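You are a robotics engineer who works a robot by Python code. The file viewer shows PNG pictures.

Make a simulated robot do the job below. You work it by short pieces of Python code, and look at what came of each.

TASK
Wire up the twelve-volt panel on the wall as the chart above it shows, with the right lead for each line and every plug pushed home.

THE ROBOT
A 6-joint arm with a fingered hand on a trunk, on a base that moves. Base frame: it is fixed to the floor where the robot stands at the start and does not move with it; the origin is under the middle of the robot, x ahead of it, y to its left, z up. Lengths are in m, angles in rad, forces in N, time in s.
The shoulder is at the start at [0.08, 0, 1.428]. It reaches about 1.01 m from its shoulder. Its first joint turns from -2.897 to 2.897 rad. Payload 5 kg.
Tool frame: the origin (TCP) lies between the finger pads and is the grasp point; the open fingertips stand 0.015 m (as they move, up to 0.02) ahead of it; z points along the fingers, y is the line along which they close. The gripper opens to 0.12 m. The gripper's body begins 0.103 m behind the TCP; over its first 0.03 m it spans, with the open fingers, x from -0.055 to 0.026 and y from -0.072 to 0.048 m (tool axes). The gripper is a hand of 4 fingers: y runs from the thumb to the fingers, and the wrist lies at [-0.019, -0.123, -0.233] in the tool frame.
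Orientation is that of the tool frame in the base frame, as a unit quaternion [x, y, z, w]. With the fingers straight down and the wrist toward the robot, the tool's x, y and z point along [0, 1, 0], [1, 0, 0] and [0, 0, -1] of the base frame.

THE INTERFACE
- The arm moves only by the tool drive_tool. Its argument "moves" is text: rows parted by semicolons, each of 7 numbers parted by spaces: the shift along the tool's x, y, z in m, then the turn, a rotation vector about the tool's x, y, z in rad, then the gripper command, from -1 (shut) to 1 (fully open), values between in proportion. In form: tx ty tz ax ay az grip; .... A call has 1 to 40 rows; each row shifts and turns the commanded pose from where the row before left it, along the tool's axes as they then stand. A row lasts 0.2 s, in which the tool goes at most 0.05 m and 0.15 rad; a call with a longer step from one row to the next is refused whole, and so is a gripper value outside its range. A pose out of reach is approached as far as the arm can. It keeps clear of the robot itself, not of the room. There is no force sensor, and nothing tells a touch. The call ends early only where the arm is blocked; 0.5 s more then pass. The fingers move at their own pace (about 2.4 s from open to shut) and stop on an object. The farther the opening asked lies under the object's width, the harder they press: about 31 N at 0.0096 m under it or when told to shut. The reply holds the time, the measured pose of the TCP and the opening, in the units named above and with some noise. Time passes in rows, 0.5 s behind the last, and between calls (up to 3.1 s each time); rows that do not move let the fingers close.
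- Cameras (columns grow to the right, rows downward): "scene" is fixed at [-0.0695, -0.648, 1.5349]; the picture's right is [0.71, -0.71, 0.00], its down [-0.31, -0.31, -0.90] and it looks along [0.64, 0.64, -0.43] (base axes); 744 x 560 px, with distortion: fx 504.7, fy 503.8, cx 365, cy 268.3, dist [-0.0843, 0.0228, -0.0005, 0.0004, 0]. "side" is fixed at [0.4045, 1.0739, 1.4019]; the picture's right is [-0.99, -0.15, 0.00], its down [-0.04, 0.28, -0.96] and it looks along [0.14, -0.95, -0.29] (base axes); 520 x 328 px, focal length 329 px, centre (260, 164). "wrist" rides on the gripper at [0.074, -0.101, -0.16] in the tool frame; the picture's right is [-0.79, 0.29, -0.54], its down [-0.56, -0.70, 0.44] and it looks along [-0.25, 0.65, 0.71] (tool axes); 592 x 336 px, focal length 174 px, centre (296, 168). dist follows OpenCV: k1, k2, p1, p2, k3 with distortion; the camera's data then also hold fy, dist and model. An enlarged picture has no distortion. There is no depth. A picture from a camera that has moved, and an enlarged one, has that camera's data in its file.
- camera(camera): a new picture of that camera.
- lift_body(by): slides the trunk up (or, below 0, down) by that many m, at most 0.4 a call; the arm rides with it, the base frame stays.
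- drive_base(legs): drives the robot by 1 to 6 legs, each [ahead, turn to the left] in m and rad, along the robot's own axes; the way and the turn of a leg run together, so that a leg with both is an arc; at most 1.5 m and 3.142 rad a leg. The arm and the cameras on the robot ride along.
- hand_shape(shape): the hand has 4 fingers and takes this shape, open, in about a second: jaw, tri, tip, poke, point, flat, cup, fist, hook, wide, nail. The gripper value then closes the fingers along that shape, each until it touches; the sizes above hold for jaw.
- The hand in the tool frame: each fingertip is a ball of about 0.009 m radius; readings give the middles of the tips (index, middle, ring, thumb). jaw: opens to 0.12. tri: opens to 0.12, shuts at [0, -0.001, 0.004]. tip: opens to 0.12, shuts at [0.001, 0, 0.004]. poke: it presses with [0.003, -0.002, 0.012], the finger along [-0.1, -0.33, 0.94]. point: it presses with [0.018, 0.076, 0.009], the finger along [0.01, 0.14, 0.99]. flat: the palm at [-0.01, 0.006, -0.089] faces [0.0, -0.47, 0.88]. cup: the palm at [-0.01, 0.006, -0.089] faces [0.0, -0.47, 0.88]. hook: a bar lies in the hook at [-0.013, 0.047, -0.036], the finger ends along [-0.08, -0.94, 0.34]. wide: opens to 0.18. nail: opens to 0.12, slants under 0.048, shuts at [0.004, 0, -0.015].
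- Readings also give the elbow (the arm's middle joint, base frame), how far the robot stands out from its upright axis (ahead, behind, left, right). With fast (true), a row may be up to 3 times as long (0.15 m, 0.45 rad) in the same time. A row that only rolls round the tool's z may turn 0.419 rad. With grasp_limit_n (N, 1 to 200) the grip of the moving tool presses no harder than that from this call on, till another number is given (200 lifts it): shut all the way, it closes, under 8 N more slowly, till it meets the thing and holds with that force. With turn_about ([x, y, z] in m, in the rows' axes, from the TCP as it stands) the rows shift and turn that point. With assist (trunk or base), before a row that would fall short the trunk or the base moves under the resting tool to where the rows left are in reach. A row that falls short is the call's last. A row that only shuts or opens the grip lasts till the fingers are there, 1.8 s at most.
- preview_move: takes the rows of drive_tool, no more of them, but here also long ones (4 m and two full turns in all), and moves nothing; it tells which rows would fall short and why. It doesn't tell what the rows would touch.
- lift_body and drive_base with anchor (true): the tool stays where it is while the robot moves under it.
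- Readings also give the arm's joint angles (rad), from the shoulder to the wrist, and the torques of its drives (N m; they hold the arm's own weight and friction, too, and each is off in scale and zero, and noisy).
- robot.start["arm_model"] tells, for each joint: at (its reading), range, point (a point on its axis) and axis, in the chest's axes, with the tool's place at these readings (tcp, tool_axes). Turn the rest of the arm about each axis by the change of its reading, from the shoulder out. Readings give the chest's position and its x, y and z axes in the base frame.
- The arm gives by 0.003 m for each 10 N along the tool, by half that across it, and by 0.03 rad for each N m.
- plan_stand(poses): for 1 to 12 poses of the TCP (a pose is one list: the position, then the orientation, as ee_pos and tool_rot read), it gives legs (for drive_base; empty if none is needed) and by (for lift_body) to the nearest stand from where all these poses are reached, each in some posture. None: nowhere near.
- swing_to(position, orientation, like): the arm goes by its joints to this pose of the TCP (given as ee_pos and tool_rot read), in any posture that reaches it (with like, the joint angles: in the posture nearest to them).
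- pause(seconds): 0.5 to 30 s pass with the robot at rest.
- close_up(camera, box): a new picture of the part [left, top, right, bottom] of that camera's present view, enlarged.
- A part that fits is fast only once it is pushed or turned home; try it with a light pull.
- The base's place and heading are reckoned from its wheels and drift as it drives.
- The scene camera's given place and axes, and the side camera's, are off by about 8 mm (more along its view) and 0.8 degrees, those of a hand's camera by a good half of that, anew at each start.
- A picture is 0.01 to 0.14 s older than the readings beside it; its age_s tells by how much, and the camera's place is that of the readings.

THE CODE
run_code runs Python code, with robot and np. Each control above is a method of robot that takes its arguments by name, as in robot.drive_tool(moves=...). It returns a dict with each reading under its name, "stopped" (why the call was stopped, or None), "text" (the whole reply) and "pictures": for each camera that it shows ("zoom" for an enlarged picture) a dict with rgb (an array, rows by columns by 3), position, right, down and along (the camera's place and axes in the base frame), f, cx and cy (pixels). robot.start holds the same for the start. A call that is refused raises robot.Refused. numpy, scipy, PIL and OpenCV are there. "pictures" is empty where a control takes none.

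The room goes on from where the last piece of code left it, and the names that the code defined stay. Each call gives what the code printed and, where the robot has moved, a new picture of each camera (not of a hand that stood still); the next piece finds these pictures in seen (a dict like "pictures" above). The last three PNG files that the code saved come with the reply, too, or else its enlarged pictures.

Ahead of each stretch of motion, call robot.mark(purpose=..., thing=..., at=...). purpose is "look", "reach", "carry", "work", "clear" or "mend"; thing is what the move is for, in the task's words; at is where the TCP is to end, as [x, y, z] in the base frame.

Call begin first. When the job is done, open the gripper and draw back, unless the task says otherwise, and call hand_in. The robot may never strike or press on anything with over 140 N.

Request:
begin()

```text
The code runs in /workdir/runs/start0.
time: 0.0
ee_pos: [0.4678, 0.5528, 1.1743]
tool_rot: [0.707, 0.707, 0.0, 0.0]
opening: 0.1196
shape: jaw
fingertips: [[0.0078, 0.0684, 0.0039], [-0.0137, 0.0692, 0.0049], [-0.0361, 0.0686, 0.0001], [-0.0004, -0.07, 0.0018]]
joint angles: [-1.11, 0.852, 0.0, 1.524, -0.625, -1.972, 0.74]
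joint torques: [0.24, 27.71, 1.12, 7.98, -0.82, 1.37, 0.16]
elbow: [0.226, 0.2997, 1.1873]
trunk travel left (down, up): [-0.707, 0.133]
robot x, y, heading: [0.0015, 0.0034, -0.003]
stands out: [0.559, 0.296, 0.644, 0.338]
chest position: [0.0008, -0.0001, 1.4292]
chest axes: [[1.0, 0.0, -0.0001], [0.0, 1.0, -0.0002], [0.0001, 0.0002, 1.0]]
at 0 s; pictures: scene, wrist, side
```

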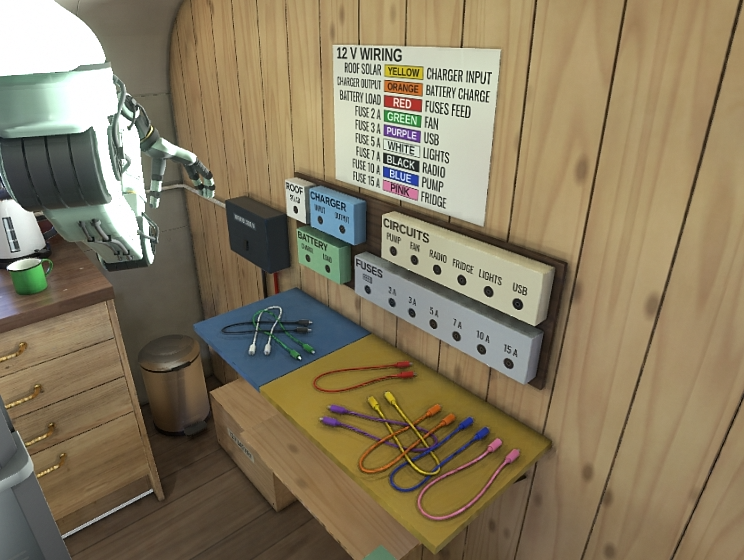

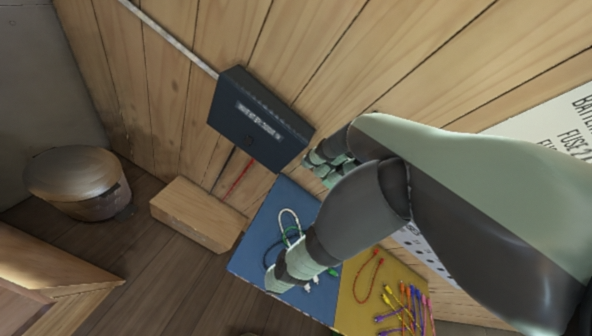

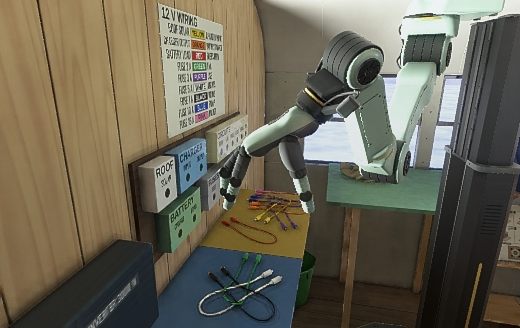

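```python
import numpy as np, json
from PIL import Image
print({k:(v if k!='pictures' else list(v.keys())) for k,v in robot.start.items() if k not in('text',)})
for k,v in robot.start['pictures'].items():
    print(k,{kk:(vv if kk!='rgb' else vv.shape) for kk,vv in v.items()})
r=robot.close_up(camera='scene',box=[320,30,520,230])
r=robot.close_up(camera='scene',box=[270,165,430,325])
r=robot.close_up(camera='scene',box=[360,195,580,405])
print(r['text'])
print({kk:(vv if kk!='rgb' else vv.shape) for kk,vv in r['pictures']['zoom'].items()})
```

```text
{'stopped': None, 'time': 0.0, 'ee_pos': [0.4678, 0.5528, 1.1743], 'tool_rot': [0.707, 0.707, 0.0, 0.0], 'opening': 0.1196, 'shape': 'jaw', 'fingertips': [[0.0078, 0.0684, 0.0039], [-0.0137, 0.0692, 0.0049], [-0.0361, 0.0686, 0.0001], [-0.0004, -0.07, 0.0018]], 'joint angles': [-1.11, 0.852, 0.0, 1.524, -0.625, -1.972, 0.74], 'joint torques': [0.24, 27.71, 1.12, 7.98, -0.82, 1.37, 0.16], 'elbow': [0.226, 0.2997, 1.1873], 'trunk travel left (down, up)': [-0.707, 0.133], 'robot x, y, heading': [0.0015, 0.0034, -0.003], 'stands out': [0.559, 0.296, 0.644, 0.338], 'chest position': [0.0008, -0.0001, 1.4292], 'chest axes': [[1.0, 0.0, -0.0001], [0.0, 1.0, -0.0002], [0.0001, 0.0002, 1.0]], 'pictures': ['scene', 'wrist', 'side'], 'arm_model': {'at': [-1.11055, 0.85207, 0.0, 1.52437, -0.62535, -1.97222, 0.73985], 'range': [[-2.86234, 2.86234], [-1.15192, 2.16421], [0.0, 0.0], [0.03491, 2.56563], [-2.86234, 2.86234], [-2.00713, 2.00713], [-3.00197, 3.00197]], 'point': [[0.0799, -0.0003, 0.1051], [0.0799, -0.0003, 0.0001], [0.1207, 0.0821, -0.0803], [0.2274, 0.2971, -0.2388], [0.2732, 0.3896, -0.1871], [0.3443, 0.533, -0.0203], [0.3864, 0.533, -0.0762]], 'axis': [[0.0001, 0.0002, -1.0], [0.8959, -0.4442, 0.0], [0.0, 0.0, 0.0], [0.8959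, -0.4442, 0.0], [0.3076, 0.6203, 0.7215], [0.5388, -0.7386, 0.4053], [0.6017, 0.0006, -0.7987]], 'slides': [False, False, False, False, False, False, False], 'tcp': [0.4672, 0.5526, -0.2533], 'tool_axes': [[-0.0004, 1.0, 0.0005], [1.0, 0.0004, -0.0001], [-0.0001, 0.0005, -1.0]]}}
scene {'position': array([-0.0695, -0.648 ,  1.5349]), 'right': array([ 0.7065, -0.7078,  0.    ]), 'down': array([-0.3069, -0.3063, -0.9011]), 'along': array([ 0.6378,  0.6366, -0.4336]), 'f': 504.7, 'cx': 365.0, 'cy': 268.3, 'fy': 503.8, 'dist': array([-0.0843,  0.0228, -0.0005,  0.0004,  0.    ]), 'model': 'radial', 'age_s': 0.024, 'rgb': (560, 744, 3)}
wrist {'position': array([0.3664, 0.6258, 1.3335]), 'right': array([ 0.2887, -0.7898,  0.5412]), 'down': array([-0.7008, -0.5595, -0.4426]), 'along': array([ 0.6524, -0.2515, -0.7151]), 'f': 173.6, 'cx': 296.0, 'cy': 168.0, 'age_s': 0.03, 'rgb': (336, 592, 3)}
side {'position': array([0.4045, 1.0739, 1.4019]), 'right': array([-0.9887, -0.1498,  0.    ]), 'down': array([-0.0428,  0.2825, -0.9583]), 'along': array([ 0.1435, -0.9475, -0.2857]), 'f': 329.4, 'cx': 260.0, 'cy': 164.0, 'age_s': 0.052, 'rgb': (328, 520, 3)}
2.63 times; it has an f, cx and cy of its own
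{'position': array([-0.0695, -0.648 ,  1.5349]), 'right': array([ 0.7065, -0.7078,  0.    ]), 'down': array([-0.3069, -0.3063, -0.9011]), 'along': array([ 0.6378,  0.6366, -0.4336]), 'f': 1327.8, 'cx': 89.8, 'cy': 196.2, 'age_s': 0.024, 'rgb': (564, 744, 3)}
at 0 s; pictures: 002_zoom.png, 003_zoom.png, 004_zoom.png
```

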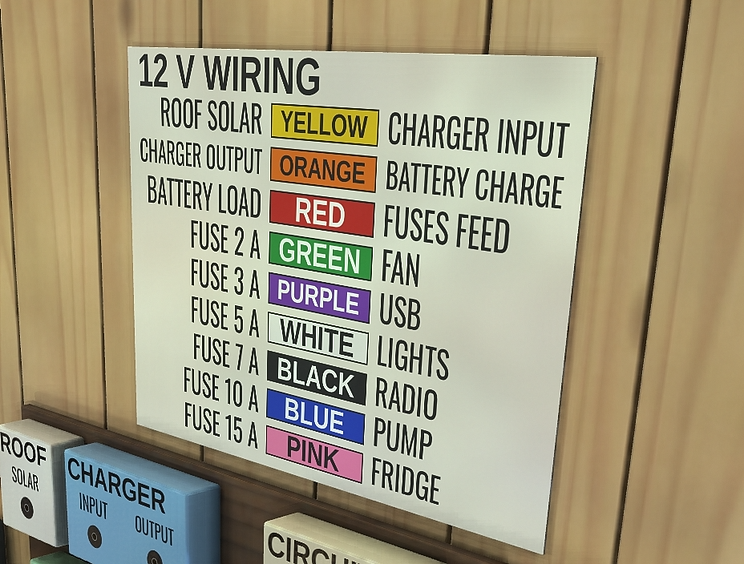

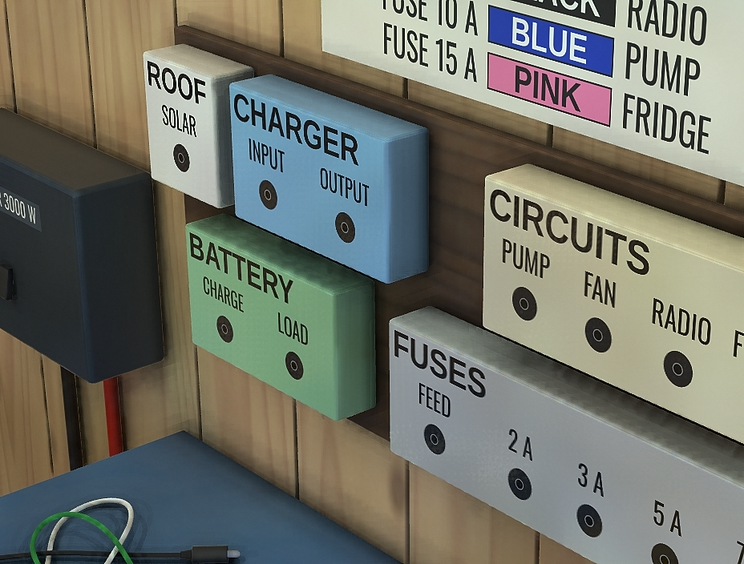

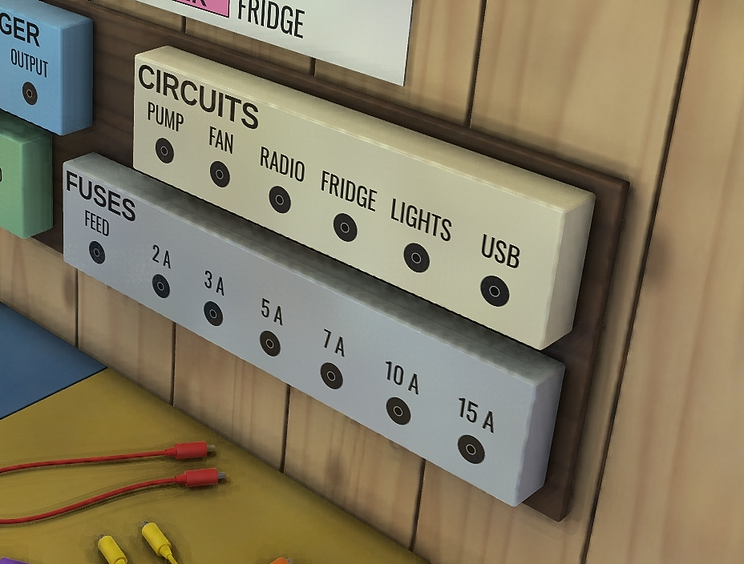

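```python
import pickle,os
Z={}
def zoom(cam,box,name=None):
    r=robot.close_up(camera=cam,box=box)
    p=r['pictures']['zoom']
    if name: Z[name]=p
    return p
zoom('scene',[200,280,340,385],'s_blue')
zoom('scene',[305,345,465,465],'s_y1')
zoom('scene',[370,400,540,528],'s_y2');
```

```text
at 0 s; pictures: 005_zoom.png, 006_zoom.png, 007_zoom.png
```

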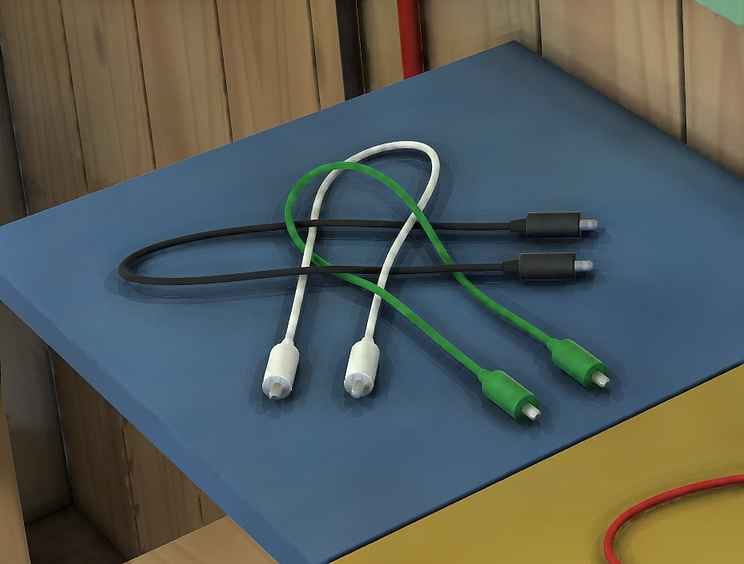

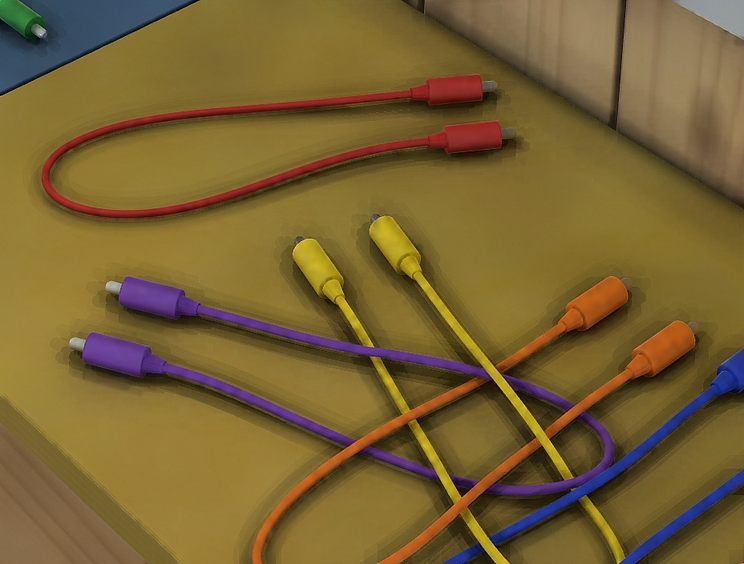

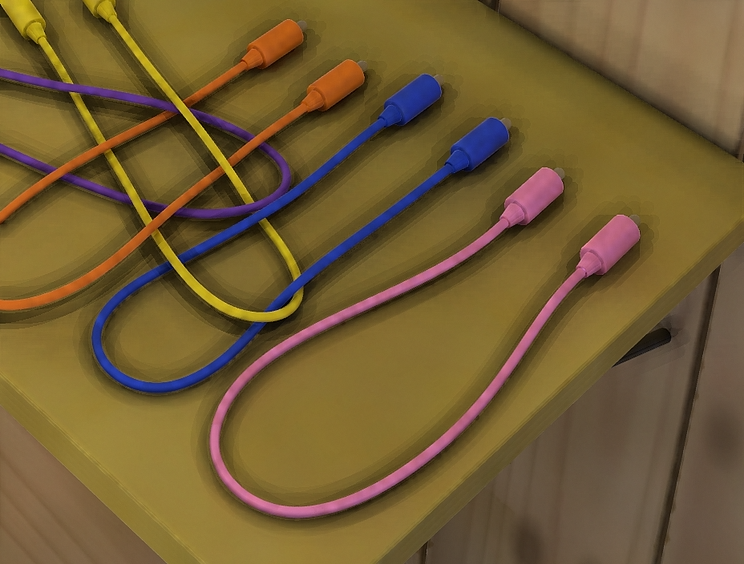

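```python
zoom('side',[180,240,310,322],'d_blue')
zoom('side',[200,180,320,256],'d_y')
zoom('side',[120,110,260,260],'d_panel');
```

```text
at 0 s; pictures: 008_zoom.png, 009_zoom.png, 010_zoom.png
```

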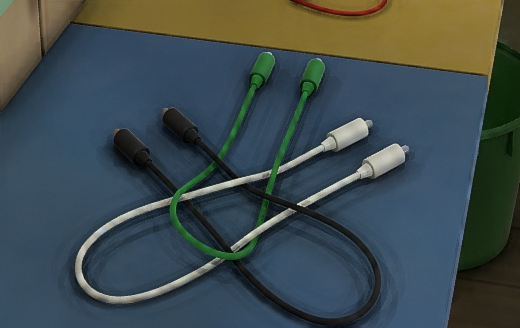

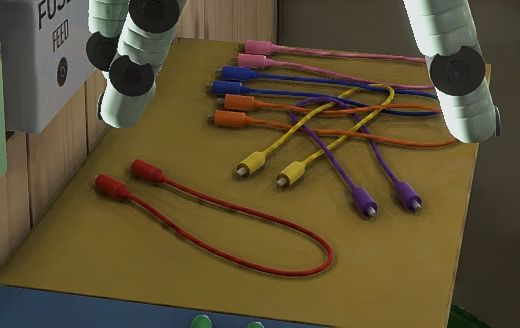

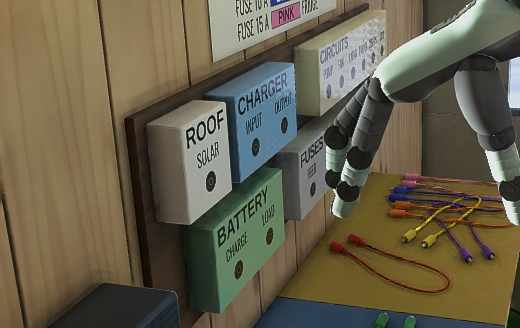

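```python
import cv2
from scipy.spatial.transform import Rotation as Rot
from scipy.optimize import least_squares
def ray(p,u,v):
    x=(u-p['cx'])/p['f']; y=(v-p['cy'])/p.get('fy',p['f'])
    if 'dist' in p and p['dist'] is not None:
        K=np.array([[p['f'],0,p['cx']],[0,p.get('fy',p['f']),p['cy']],[0,0,1]])
        x,y=cv2.undistortPoints(np.array([[[u,v]]],float),K,np.array(p['dist'],float))[0,0]
    d=np.array(p['along'])+x*np.array(p['right'])+y*np.array(p['down'])
    return np.array(p['position']),d/np.linalg.norm(d)
def tri(rays):
    A=np.zeros((3,3));b=np.zeros(3)
    for o,d in rays:
        M=np.eye(3)-np.outer(d,d);A+=M;b+=M@o
    X=np.linalg.solve(A,b)
    return X,[np.linalg.norm(np.cross(X-o,d)) for o,d in rays]
def proj(p,X):
    d=np.array(X)-p['position']; z=d@p['along']; x=d@p['right']/z; y=d@p['down']/z
    if 'dist' in p and p['dist'] is not None:
        k1,k2,p1,p2,k3=p['dist']; r2=x*x+y*y; g=1+k1*r2+k2*r2*r2+k3*r2**3
        x,y=x*g+2*p1*x*y+p2*(r2+2*x*x), y*g+p1*(r2+2*y*y)+2*p2*x*y
    return np.array([p['cx']+p['f']*x,p['cy']+p.get('fy',p['f'])*y])
zoom('scene',[275,175,399,268],'s_p1')
zoom('side',[140,150,227,205],'d_p1')
zoom('side',[150,190,237,245],'d_p2')
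for k in Z: print(k,Z[k]['f'],Z[k]['cx'],Z[k]['cy'],Z[k]['rgb'].shape)
```

```text
s_blue 2638.1 874.5 -58.5 (564, 744, 3)
s_y1 2310.8 278.8 -352.8 (564, 744, 3)
s_y2 2096.3 -13.3 -551.5 (564, 744, 3)
d_blue 1317.5 320.0 -304.0 (328, 520, 3)
d_y 1421.5 260.0 -69.1 (328, 520, 3)
d_panel 720.2 413.1 118.1 (328, 520, 3)
s_p1 3013.6 540.1 563.4 (564, 744, 3)
d_p1 1964.2 716.2 83.5 (328, 520, 3)
d_p2 1964.2 656.6 -155.1 (328, 520, 3)
at 0 s; pictures: 011_zoom.png, 012_zoom.png, 013_zoom.png
```

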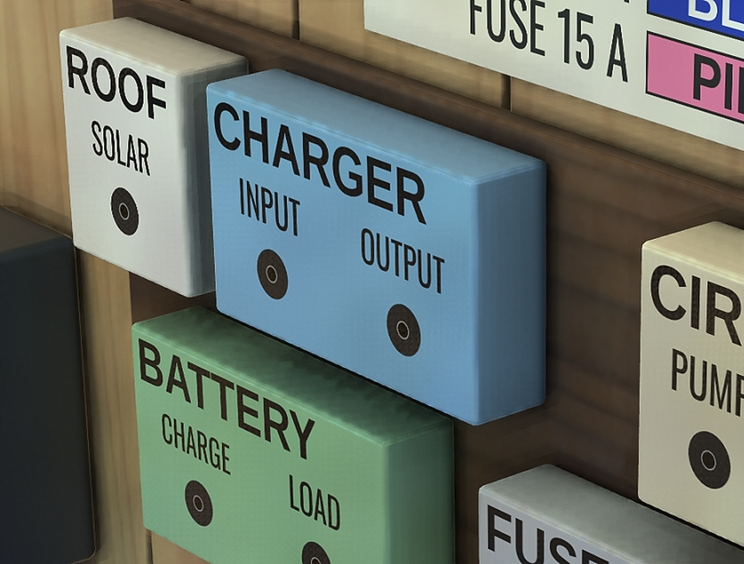

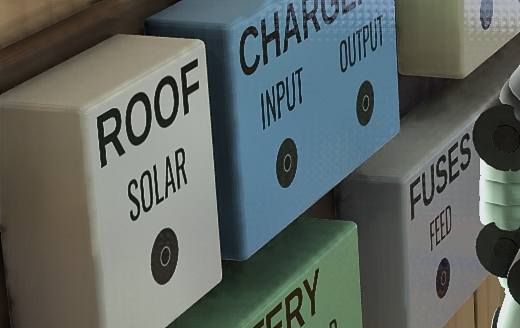

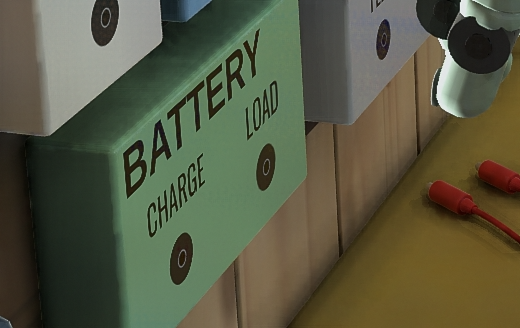

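```python
for n,a,b in [('solar',('s_p1',124.5,211),('d_p1',164.5,256)),('in',('s_p1',272.5,273.5),('d_p1',287,162.5)),('out',('s_p1',403,329.5),('d_p1',366,103)),('charge',('s_p1',198.5,503),('d_p2',181,258)),
  ('redA',('s_y1',455,89),('d_y',110,187)),('redB',('s_y1',472,137),('d_y',146,171)),('whiteA',('s_blue',280,371),('d_blue',383,162)),('whiteB',('s_blue',361,368),('d_blue',349,134)),('pinkB',('s_y2',611,243),('d_y',258,48)),('purpA',('s_y1',151,298),('d_y',364,201))]:
    print(n,tri([ray(Z[a[0]],*a[1:]),ray(Z[b[0]],*b[1:])]))
zoom('scene',[340,225,464,318],'s_p2')
zoom('scene',[415,250,539,343],'s_p3')
zoom('scene',[410,300,534,393],'s_p4');
```

```text
solar (array([0.71912522, 0.39315494, 1.10306079]), [np.float64(0.015179416596434082), np.float64(0.015179416596434247)])
in (array([0.71049983, 0.28111653, 1.1045698 ]), [np.float64(0.015037683504907797), np.float64(0.015037683504907456)])
out (array([0.70332714, 0.19204913, 1.10559789]), [np.float64(0.014945340393722032), np.float64(0.014945340393722717)])
charge (array([0.71565147, 0.34471099, 0.97362631]), [np.float64(0.01415423540661436), np.float64(0.01415423540661435)])
redA (array([ 0.69494997, -0.02479898,  0.82078746]), [np.float64(0.012878055011133357), np.float64(0.012878055011133925)])
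redB (array([ 0.66998189, -0.05797037,  0.8219491 ]), [np.float64(0.013035192827943099), np.float64(0.01303519282794345)])
whiteA (array([0.47205643, 0.27904881, 0.8161153 ]), [np.float64(0.008965409013950935), np.float64(0.008965409013950995)])
whiteB (array([0.49970949, 0.25278318, 0.81756947]), [np.float64(0.009155734216547038), np.float64(0.009155734216547286)])
pinkB (array([ 0.61576787, -0.36345621,  0.82629302]), [np.float64(0.011895955986369723), np.float64(0.011895955986369798)])
purpA (array([ 0.47333338, -0.03509327,  0.82279299]), [np.float64(0.00997342426505417), np.float64(0.00997342426505409)])
at 0 s; pictures: 014_zoom.png, 015_zoom.png, 016_zoom.png
```

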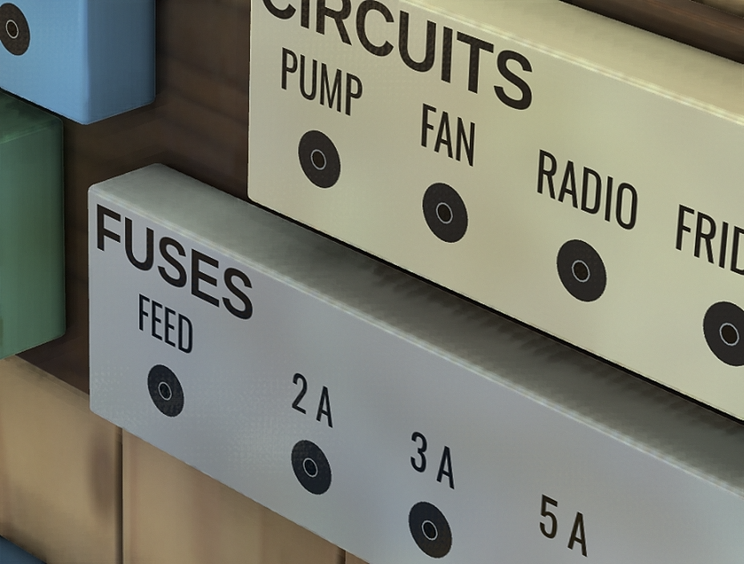

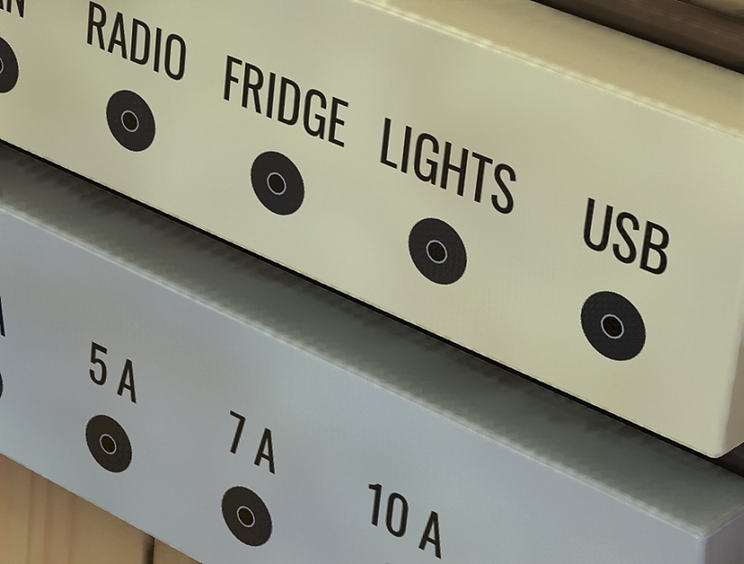

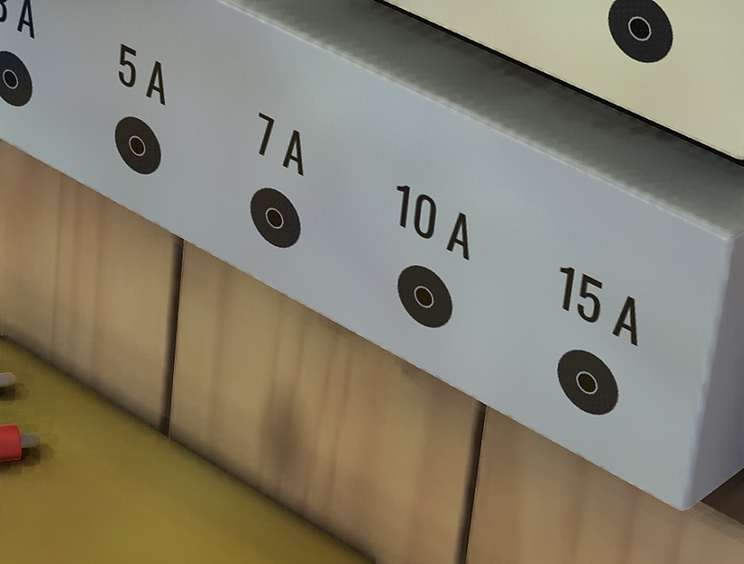

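```python
zoom('wrist',[220,190,400,310],'w0_blue')
zoom('wrist',[330,235,460,336],'w0_y')
zoom('wrist',[190,55,350,185],'w0_inv');
```

```text
at 0 s; pictures: 017_zoom.png, 018_zoom.png, 019_zoom.png
```

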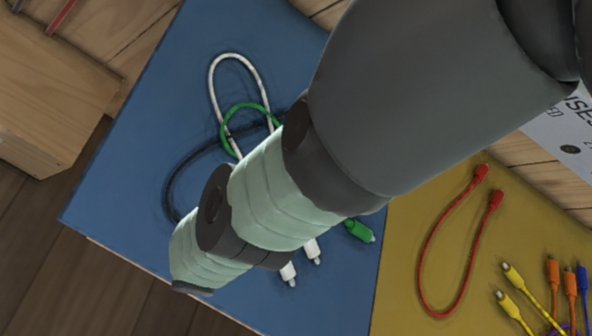

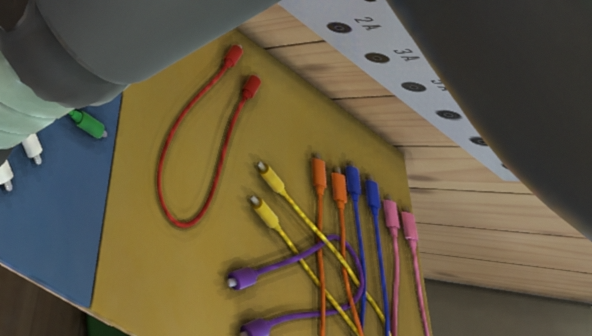

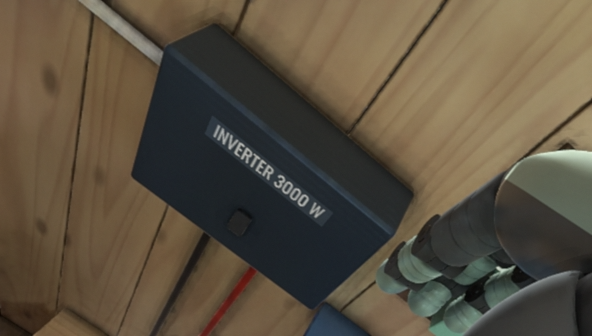

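```python
zoom('scene',[125,135,249,228],'s_hand')
zoom('side',[205,160,325,236],'d_hand')
zoom('side',[150,0,300,145],'d_chart');
```

```text
at 0 s; pictures: 020_zoom.png, 021_zoom.png, 022_zoom.png
```

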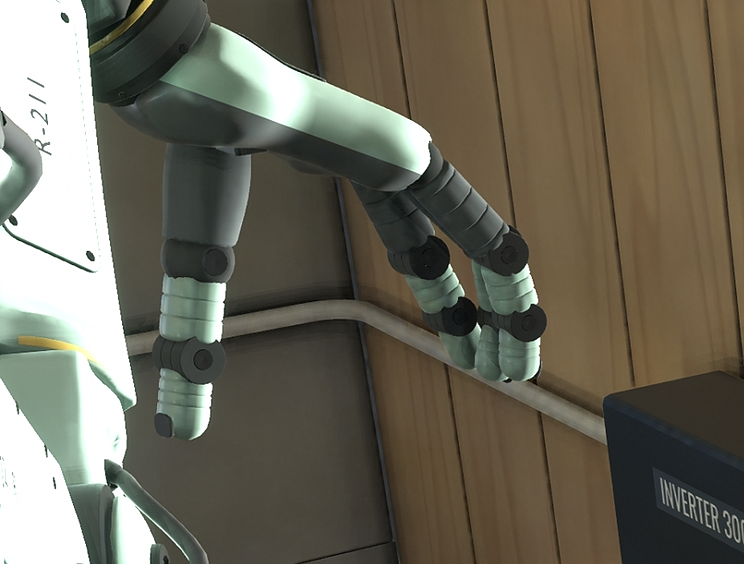

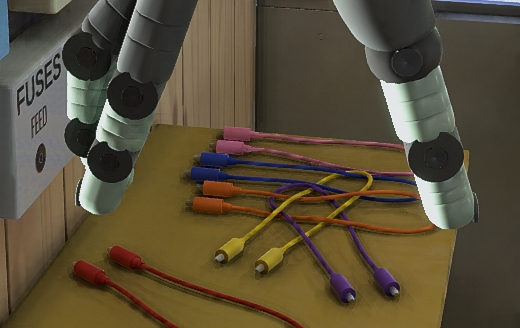

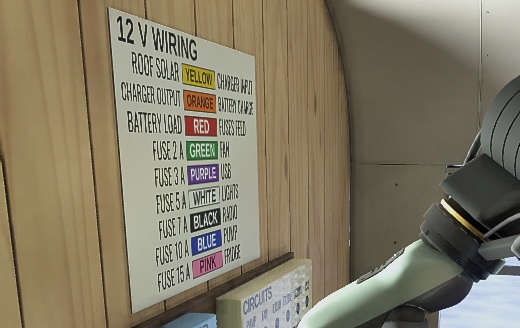

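```python
zoom('scene',[320,30,520,230],'s_chart')
zoom('scene',[275,215,399,308],'s_p5')
zoom('wrist',[375,212,474,290],'w0_s')
zoom('side',[190,108,277,163],'d_p3')
def sock_center(p,u,v,R=45):
    img=p['rgb'].astype(float); g=img.max(2)
    H,W=g.shape
    x0,x1=max(0,int(u-R)),min(W,int(u+R)); y0,y1=max(0,int(v-R)),min(H,int(v+R))
    sub=g[y0:y1,x0:x1]
    bg=np.percentile(sub,75); fg=np.percentile(sub,5)
    S=4
    big=cv2.resize(sub,None,fx=S,fy=S,interpolation=cv2.INTER_CUBIC)
    m=(big<(bg+fg)/2+0.08*(bg-fg)).astype(np.uint8)
    cs,_=cv2.findContours(m,cv2.RETR_EXTERNAL,cv2.CHAIN_APPROX_NONE)
    q=((u-x0+.5)*S,(v-y0+.5)*S)
    cs=[c for c in cs if len(c)>20 and cv2.pointPolygonTest(c,q,False)>=0]
    if not cs: return None
    e=cv2.fitEllipse(cs[0])
    return np.array([(e[0][0]+.5)/S-.5+x0,(e[0][1]+.5)/S-.5+y0]),np.array(e[1])/S
guess={'s_p1':dict(solar=(124.5,211),cin=(272.5,273.5),cout=(403,329.5),charge=(198.5,503),pump=(709,459)),
's_p2':dict(pump=(319,159),fan=(444,212),radio=(581,270),feed=(165,390),f2=(311,467),f3=(430,529)),
's_p3':dict(radio=(130,120),fridge=(277,183),lights=(437,251),usb=(613,326),f5=(108,443),f7=(246,516)),
's_p4':dict(f5=(137,145),f7=(275,218),f10=(424,296),f15=(587,382)),
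'd_p1':dict(solar=(164.5,256),cin=(287,162.5),cout=(366,103),feed=(443,278)),
'd_p2':dict(charge=(181,258),load=(266,167),feed=(383,39)),
'w0_y':dict(f2=(338,28),f3=(377,57.5),f5=(413,86.5),f7=(448,115))}
OBS=[]
for k,d in guess.items():
    for n,(u,v) in d.items():
        c=sock_center(Z[k],u,v,45 if k[0]=='s' else 35 if k[0]=='d' else 20)
        print(k,n,c)
```

```text
s_p1 solar (array([124.34118271, 210.97341919]), array([25.16658401, 49.00711441]))
s_p1 cin (array([271.99271393, 273.81013489]), array([28.42729568, 51.72438431]))
s_p1 cout (array([403.25735474, 329.6911087 ]), array([31.40310097, 54.08901978]))
s_p1 charge (array([198.35162354, 502.79546356]), array([24.63849258, 47.72807693]))
s_p1 pump (array([708.95044708, 459.52455521]), array([38.87570953, 59.72853851]))
s_p2 pump (array([318.91995239, 158.7155304 ]), array([38.94858932, 59.8734169 ]))
s_p2 fan (array([444.70636368, 212.21402359]), array([41.85002136, 62.04145432]))
s_p2 radio (array([581.10909653, 270.21020889]), array([45.69717026, 65.0580368 ]))
s_p2 feed (array([165.27585983, 390.28907776]), array([32.04336548, 54.69603729]))
s_p2 f2 (array([310.86226273, 466.88121796]), array([35.26263046, 57.52137756]))
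s_p2 f3 (array([429.8481102 , 529.40108871]), array([37.85681534, 59.88324356]))
s_p3 radio (array([130.3100853 , 120.28520203]), array([45.1058197 , 64.23368073]))
s_p3 fridge (array([277.07046127, 182.70761108]), array([48.98352051, 67.31812286]))
s_p3 lights (array([437.14467239, 250.79864502]), array([52.90642548, 70.6349411 ]))
s_p3 usb (array([612.7385025 , 325.49507904]), array([57.64984131, 75.34030151]))
s_p3 f5 (array([108.29092026, 443.20439529]), array([40.24066162, 61.95220566]))
s_p3 f7 (array([246.30992126, 515.84069443]), array([43.33403778, 65.04425049]))
s_p4 f5 (array([137.43792725, 145.00833893]), array([40.12039185, 61.79787827]))
s_p4 f7 (array([274.94026184, 217.39884567]), array([43.16925049, 64.89001465]))
s_p4 f10 (array([424.44379807, 296.11368561]), array([46.50405502, 68.52101898]))
s_p4 f15 (array([587.36711884, 381.87224197]), array([50.09156799, 73.40245819]))
d_p1 solar (array([164.13440704, 255.77802277]), array([26.57885551, 57.21891403]))
d_p1 cin (array([286.32931137, 162.57301712]), array([20.74938393, 49.94890213]))
d_p1 cout (array([364.68586731, 102.82308197]), array([17.27435493, 45.58017731]))
d_p1 feed (array([442.53907776, 277.65431976]), array([13.38237286, 40.45304108]))
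d_p2 charge (array([180.86518097, 258.21361923]), array([21.26910973, 52.82753372]))
d_p2 load (array([265.32939529, 166.65473938]), array([17.91059113, 47.67532349]))
d_p2 feed (array([382.85965729,  39.20237732]), array([13.45477867, 40.4752121 ]))
w0_y f2 (array([338.77163506,  27.21430397]), array([10.21934986, 25.08598518]))
w0_y f3 (array([376.75419807,  57.41056442]), array([ 9.58429623, 25.24833107]))
w0_y f5 (array([413.26085281,  86.49455261]), array([ 8.84223938, 25.13143539]))
w0_y f7 (array([448.34947395, 114.43686676]), array([ 8.26666546, 25.54395294]))
at 0 s; pictures: 024_zoom.png, 025_zoom.png, 026_zoom.png
```

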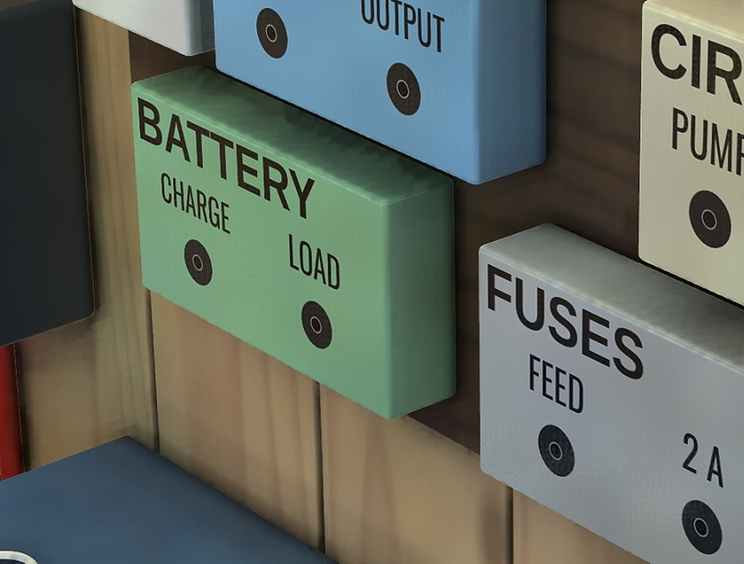

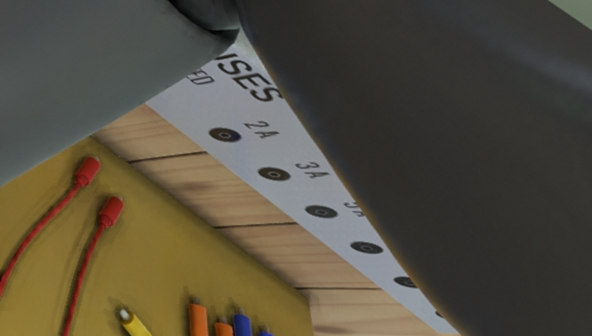

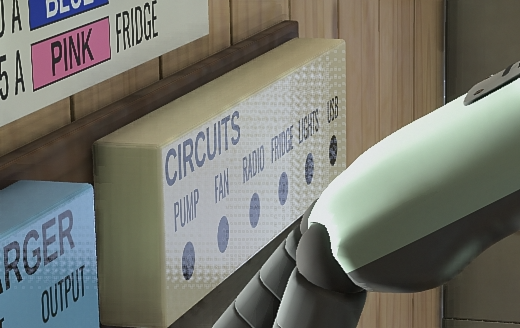

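```python
st=robot.start
def pose(r): return np.array(r['ee_pos']),Rot.from_quat(r['tool_rot']).as_matrix()
p0,R0=pose(st)
tips=[p0+R0@np.array(t) for t in st['fingertips']]
for k in ['s_hand','d_hand','w0_blue','w0_inv']:
    print(k,[proj(Z[k],t).round(1) for t in tips])
guess['s_p5']=dict(cin=(272,33),cout=(403,89),charge=(198,262),load=(316,325),feed=(556,450),f2=(701,526),pump=(709,218))
guess['w0_s']=dict(f2=(224,135),f3=(274,174),f5=(321,211.5),f7=(366,247.5))
del guess['w0_y']
OBS=[]
for k,d in guess.items():
    for n,(u,v) in d.items():
        c=sock_center(Z[k],u,v,45 if k[0]=='s' else 35 if k[0]=='d' else 22)
        OBS.append((k,n,c[0]+.5,0.5))
def addobs(k,s,**d):
    for n,uv in d.items(): OBS.append((k,n,np.array(uv,float)+.5,s))
addobs('d_p3',1.2,pump=(188,260),fan=(223.5,234),radio=(255,210),fridge=(283.5,188),lights=(309,169),usb=(332.5,150))
addobs('s_chart',1,cTL=(128,46.5),cTR=(597,57),cBR=(545,554),cBL=(137,427))
addobs('d_chart',1,cTL=(109,7),cTR=(254,56),cBR=(259.5,257),cBL=(132,313))
addobs('s_y1',1.5,redA=(455,89.5),redB=(472,137),yelA=(317,265),yelB=(394,242),purA=(151,298),purB=(116,355),oraA=(598,302),oraB=(664,348))
addobs('s_y2',1.5,bluA=(413,98),bluB=(481,143),pinA=(535,195),pinB=(611,243))
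addobs('s_blue',1.5,whiA=(280,371),whiB=(361,368),greA=(510,394),greB=(579,363),blaA=(553,225),blaB=(547,266))
addobs('d_blue',1.2,whiA=(383,161),whiB=(349,134),greA=(313,74),greB=(263,68),blaA=(130,145),blaB=(179,123))
addobs('d_y',1.2,redA=(110,187),redB=(146,170.5),yelA=(291,174),yelB=(251,164),purA=(364,201),purB=(408,194),oraA=(231,119),oraB=(239,103),bluA=(228,88),bluB=(237,73),pinA=(252,60),pinB=(260,47))
addobs('w0_y',1.2,redA=(233,55),redB=(251,86),yelA=(265,213),yelB=(272,178),purA=(244,278),oraA=(319,174),oraB=(339,187),bluA=(353,179),bluB=(373,193),pinA=(391,213),pinB=(409,225),greA=(91,125))
addobs('s_hand',3,thumb=(184,414))
addobs('d_hand',3,thumb=(450,204),index=(102,189))
fixed=dict(index=tips[0],thumb=tips[3])
SOCK=['solar','cin','cout','pump','fan','radio','fridge','lights','usb','charge','load','feed','f2','f3','f5','f7','f10','f15']
def corr(p,c):
    # c: 3 shift + 3 rotvec, in camera axes
    B=np.array([p['right'],p['down'],p['along']]).T
    U,_,Vt=np.linalg.svd(B);B=U@Vt
    B2=B@Rot.from_rotvec(c[3:]).as_matrix()
    q=dict(p); q['position']=np.array(p['position'])+B@c[:3]; q['right'],q['down'],q['along']=B2.T
    return q
names=sorted({o[1] for o in OBS}-set(fixed))
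X0={}
for n in names:
    rs=[ray(Z[o[0]],*o[2]) for o in OBS if o[1]==n]
    if len({o[0][0] for o in OBS if o[1]==n})>1: X0[n]=tri(rs)[0]
    else:
        o,d=rs[0]; X0[n]=o+d*(0.68-o[0])/d[0]
PL=[n for n in names if n[-1] in 'AB']
def unpack(x):
    C={'s':x[0:6],'d':x[6:12],'w':x[12:18]}
    P={n:x[22+3*i:25+3*i] for i,n in enumerate(names)}; P.update(fixed)
    return C,x[18:22],P
def res(x):
    C,g,P=unpack(x); out=[]
    cams={k:corr(Z[k],C[k[0]]) for k in {o[0] for o in OBS}}
    for k,n,uv,s in OBS: out+=list((proj(cams[k],P[n])-uv)/s)
    for k,s in (('s',1),('d',1),('w',.55)):
        out+=list(C[k][:3]/(np.array([.006,.006,.012])*s))+list(C[k][3:]/(0.011*s))
    nrm=np.array([np.cos(g[0]),np.sin(g[0]),0])
    for n in SOCK: out.append((P[n]@nrm-g[1])/0.0003)
    for n in ['cTL','cTR','cBL','cBR']: out.append((P[n]@nrm-g[2])/0.0005)
    for n in PL: out.append((P[n][2]-g[3])/0.0007)
    for row in (SOCK[3:9],SOCK[11:]):
        zz=np.array([P[n][2] for n in row]); out+=list((zz-zz.mean())/0.0003)
    out+=[(P['cTL'][2]-P['cTR'][2])/.001,(P['cBL'][2]-P['cBR'][2])/.001]
    return np.array(out)
x0=np.r_[np.zeros(18),-0.08,0.68,0.73,0.82,np.concatenate([X0[n] for n in names])]
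sol=least_squares(res,x0,loss='soft_l1',x_scale=0.01)
C,g,P=unpack(sol.x)
np.set_printoptions(precision=4,suppress=True,linewidth=160)
print(sol.cost,len(sol.fun));print(C,g)
cov=np.linalg.inv(sol.jac.T@sol.jac);sd=np.sqrt(np.diag(cov));print(sd[:22])
tang=np.array([-np.sin(g[0]),np.cos(g[0]),0])
for i,n in enumerate(names): print(n,P[n],round(P[n]@tang,4),sd[22+3*i:25+3*i])
for i,o in enumerate(OBS):
    e=sol.fun[2*i:2*i+2]
    if abs(e).max()>1.5: print(o[:2],e*o[3])
```

```text
s_hand [array([470. , 289.2]), array([496. , 300.4]), array([518.9, 300.2]), array([177.9, 352.9])]
d_hand [array([105.8, 194.4]), array([116.2, 175.9]), array([129.4, 145.4]), array([454. , 202.5])]
w0_blue [array([281.2, -82.2]), array([312.9, -58.5]), array([351.3, -37.7]), array([193.4, 223.3])]
w0_inv [array([385.7, 273.1]), array([415. , 294.9]), array([450.4, 314.2]), array([304.7, 555.1])]
22.454743504435612 281
{'s': array([ 0.0039, -0.0135, -0.0179,  0.0085,  0.0015, -0.0004]), 'd': array([ 0.0026, -0.0015,  0.0062, -0.0057, -0.0016, -0.0054]), 'w': array([-0.0049, -0.0027,  0.0096,  0.0021,  0.0026,  0.0086])} [-0.0667  0.6926  0.7426  0.8286]
[0.0062 0.0035 0.0138 0.0018 0.0042 0.0025 0.0028 0.0014 0.0057 0.001  0.0044 0.0022 0.0026 0.0024 0.0032 0.0038 0.0035 0.0039 0.0046 0.0034 0.0038 0.0038]
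blaA [0.6526 0.3025 0.8286] 0.3453 [0.0026 0.0041 0.0038]
blaB [0.6249 0.2727 0.8287] 0.3137 [0.0024 0.0043 0.0038]
bluA [ 0.637  -0.2461  0.8285] -0.2031 [0.0037 0.0091 0.0038]
bluB [ 0.6344 -0.2867  0.8286] -0.2438 [0.0039 0.0095 0.0038]
cBL [0.7628 0.2788 1.2148] 0.329 [0.0034 0.0047 0.0016]
cBR [ 0.7324 -0.1797  1.2155] -0.1304 [0.0039 0.0087 0.0015]
cTL [0.7627 0.2785 1.534 ] 0.3288 [0.0034 0.0048 0.0038]
cTR [ 0.7324 -0.1784  1.5343] -0.1292 [0.0039 0.0087 0.0038]
charge [0.7177 0.3526 0.9856] 0.3997 [0.003  0.0038 0.0023]
cin [0.7134 0.288  1.1152] 0.3349 [0.0029 0.0043 0.0013]
cout [0.7075 0.1984 1.1152] 0.2452 [0.0029 0.0051 0.0013]
f10 [ 0.6784 -0.2356  0.9857] -0.1899 [0.0038 0.0091 0.0023]
f15 [ 0.6741 -0.2992  0.9857] -0.2536 [0.004  0.0097 0.0023]
f2 [0.6955 0.0192 0.9858] 0.0655 [0.0031 0.0067 0.0023]
f3 [ 0.6913 -0.0443  0.9858] 0.0018 [0.0032 0.0073 0.0023]
f5 [ 0.6869 -0.1082  0.9858] -0.0621 [0.0034 0.0079 0.0023]
f7 [ 0.6827 -0.1719  0.9858] -0.126 [0.0036 0.0085 0.0023]
fan [ 0.6912 -0.0444  1.1155] 0.0017 [0.0032 0.0073 0.0013]
feed [0.7012 0.1039 0.9858] 0.1504 [0.003  0.0059 0.0023]
fridge [ 0.6827 -0.1718  1.1155] -0.126 [0.0036 0.0085 0.0013]
greA [0.5401 0.1955 0.8291] 0.231 [0.002  0.0047 0.0038]
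greB [0.5798 0.1929 0.8288] 0.2311 [0.0022 0.0049 0.0038]
lights [ 0.6785 -0.2354  1.1154] -0.1897 [0.0038 0.0091 0.0013]
load [0.7118 0.263  0.9856] 0.3099 [0.0029 0.0045 0.0023]
oraA [ 0.6206 -0.1743  0.8286] -0.1326 [0.0035 0.0084 0.0038]
oraB [ 0.6187 -0.2134  0.8283] -0.1717 [0.0035 0.0087 0.0038]
pinA [ 0.6238 -0.3228  0.8286] -0.2805 [0.004  0.0098 0.0038]
pinB [ 0.6225 -0.3625  0.8285] -0.3202 [0.0041 0.0102 0.0038]
pump [0.6954 0.0193 1.1154] 0.0656 [0.0031 0.0067 0.0013]
purA [ 0.4786 -0.0263  0.8286] 0.0057 [0.0027 0.0067 0.0038]
purB [ 0.442  -0.0432  0.8287] -0.0136 [0.0029 0.0068 0.0038]
radio [ 0.6869 -0.1081  1.1155] -0.0621 [0.0034 0.0079 0.0013]
redA [ 0.6997 -0.0193  0.828 ] 0.0274 [0.0033 0.0071 0.0038]
redB [ 0.6752 -0.0522  0.8283] -0.0071 [0.0033 0.0073 0.0038]
solar [0.7209 0.3998 1.1152] 0.447 [0.003  0.0035 0.0013]
usb [ 0.6742 -0.2991  1.1155] -0.2535 [0.004  0.0097 0.0013]
whiA [0.4754 0.2907 0.8282] 0.3218 [0.0016 0.0038 0.0038]
whiB [0.5034 0.2644 0.8286] 0.2973 [0.0017 0.0041 0.0038]
yelA [ 0.5473 -0.0656  0.829 ] -0.029 [0.0029 0.0072 0.0038]
yelB [ 0.5853 -0.08    0.8289] -0.0408 [0.003  0.0074 0.0038]
('s_chart', 'cBL') [ 0.258  -2.5212]
at 0 s; pictures: none, as the robot has not moved
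```

```python
def save(img,name,scale=1):
    im=Image.fromarray(np.ascontiguousarray(img).astype(np.uint8))
    if scale!=1: im=im.resize((int(im.width*scale),int(im.height*scale)),Image.BICUBIC)
    im.save(name)
a=zoom('scene',[215,290,339,383],'s_blue6')
b=zoom('scene',[345,405,469,498],'s_y6')
save(a['rgb'][60:360,150:560],'a.png',3)
save(b['rgb'][40:564,60:660],'b.png',2)
save(Z['d_blue']['rgb'][130:328,60:400],'c.png',3)
```

```text
at 0 s; pictures: a.png, b.png, c.png
```

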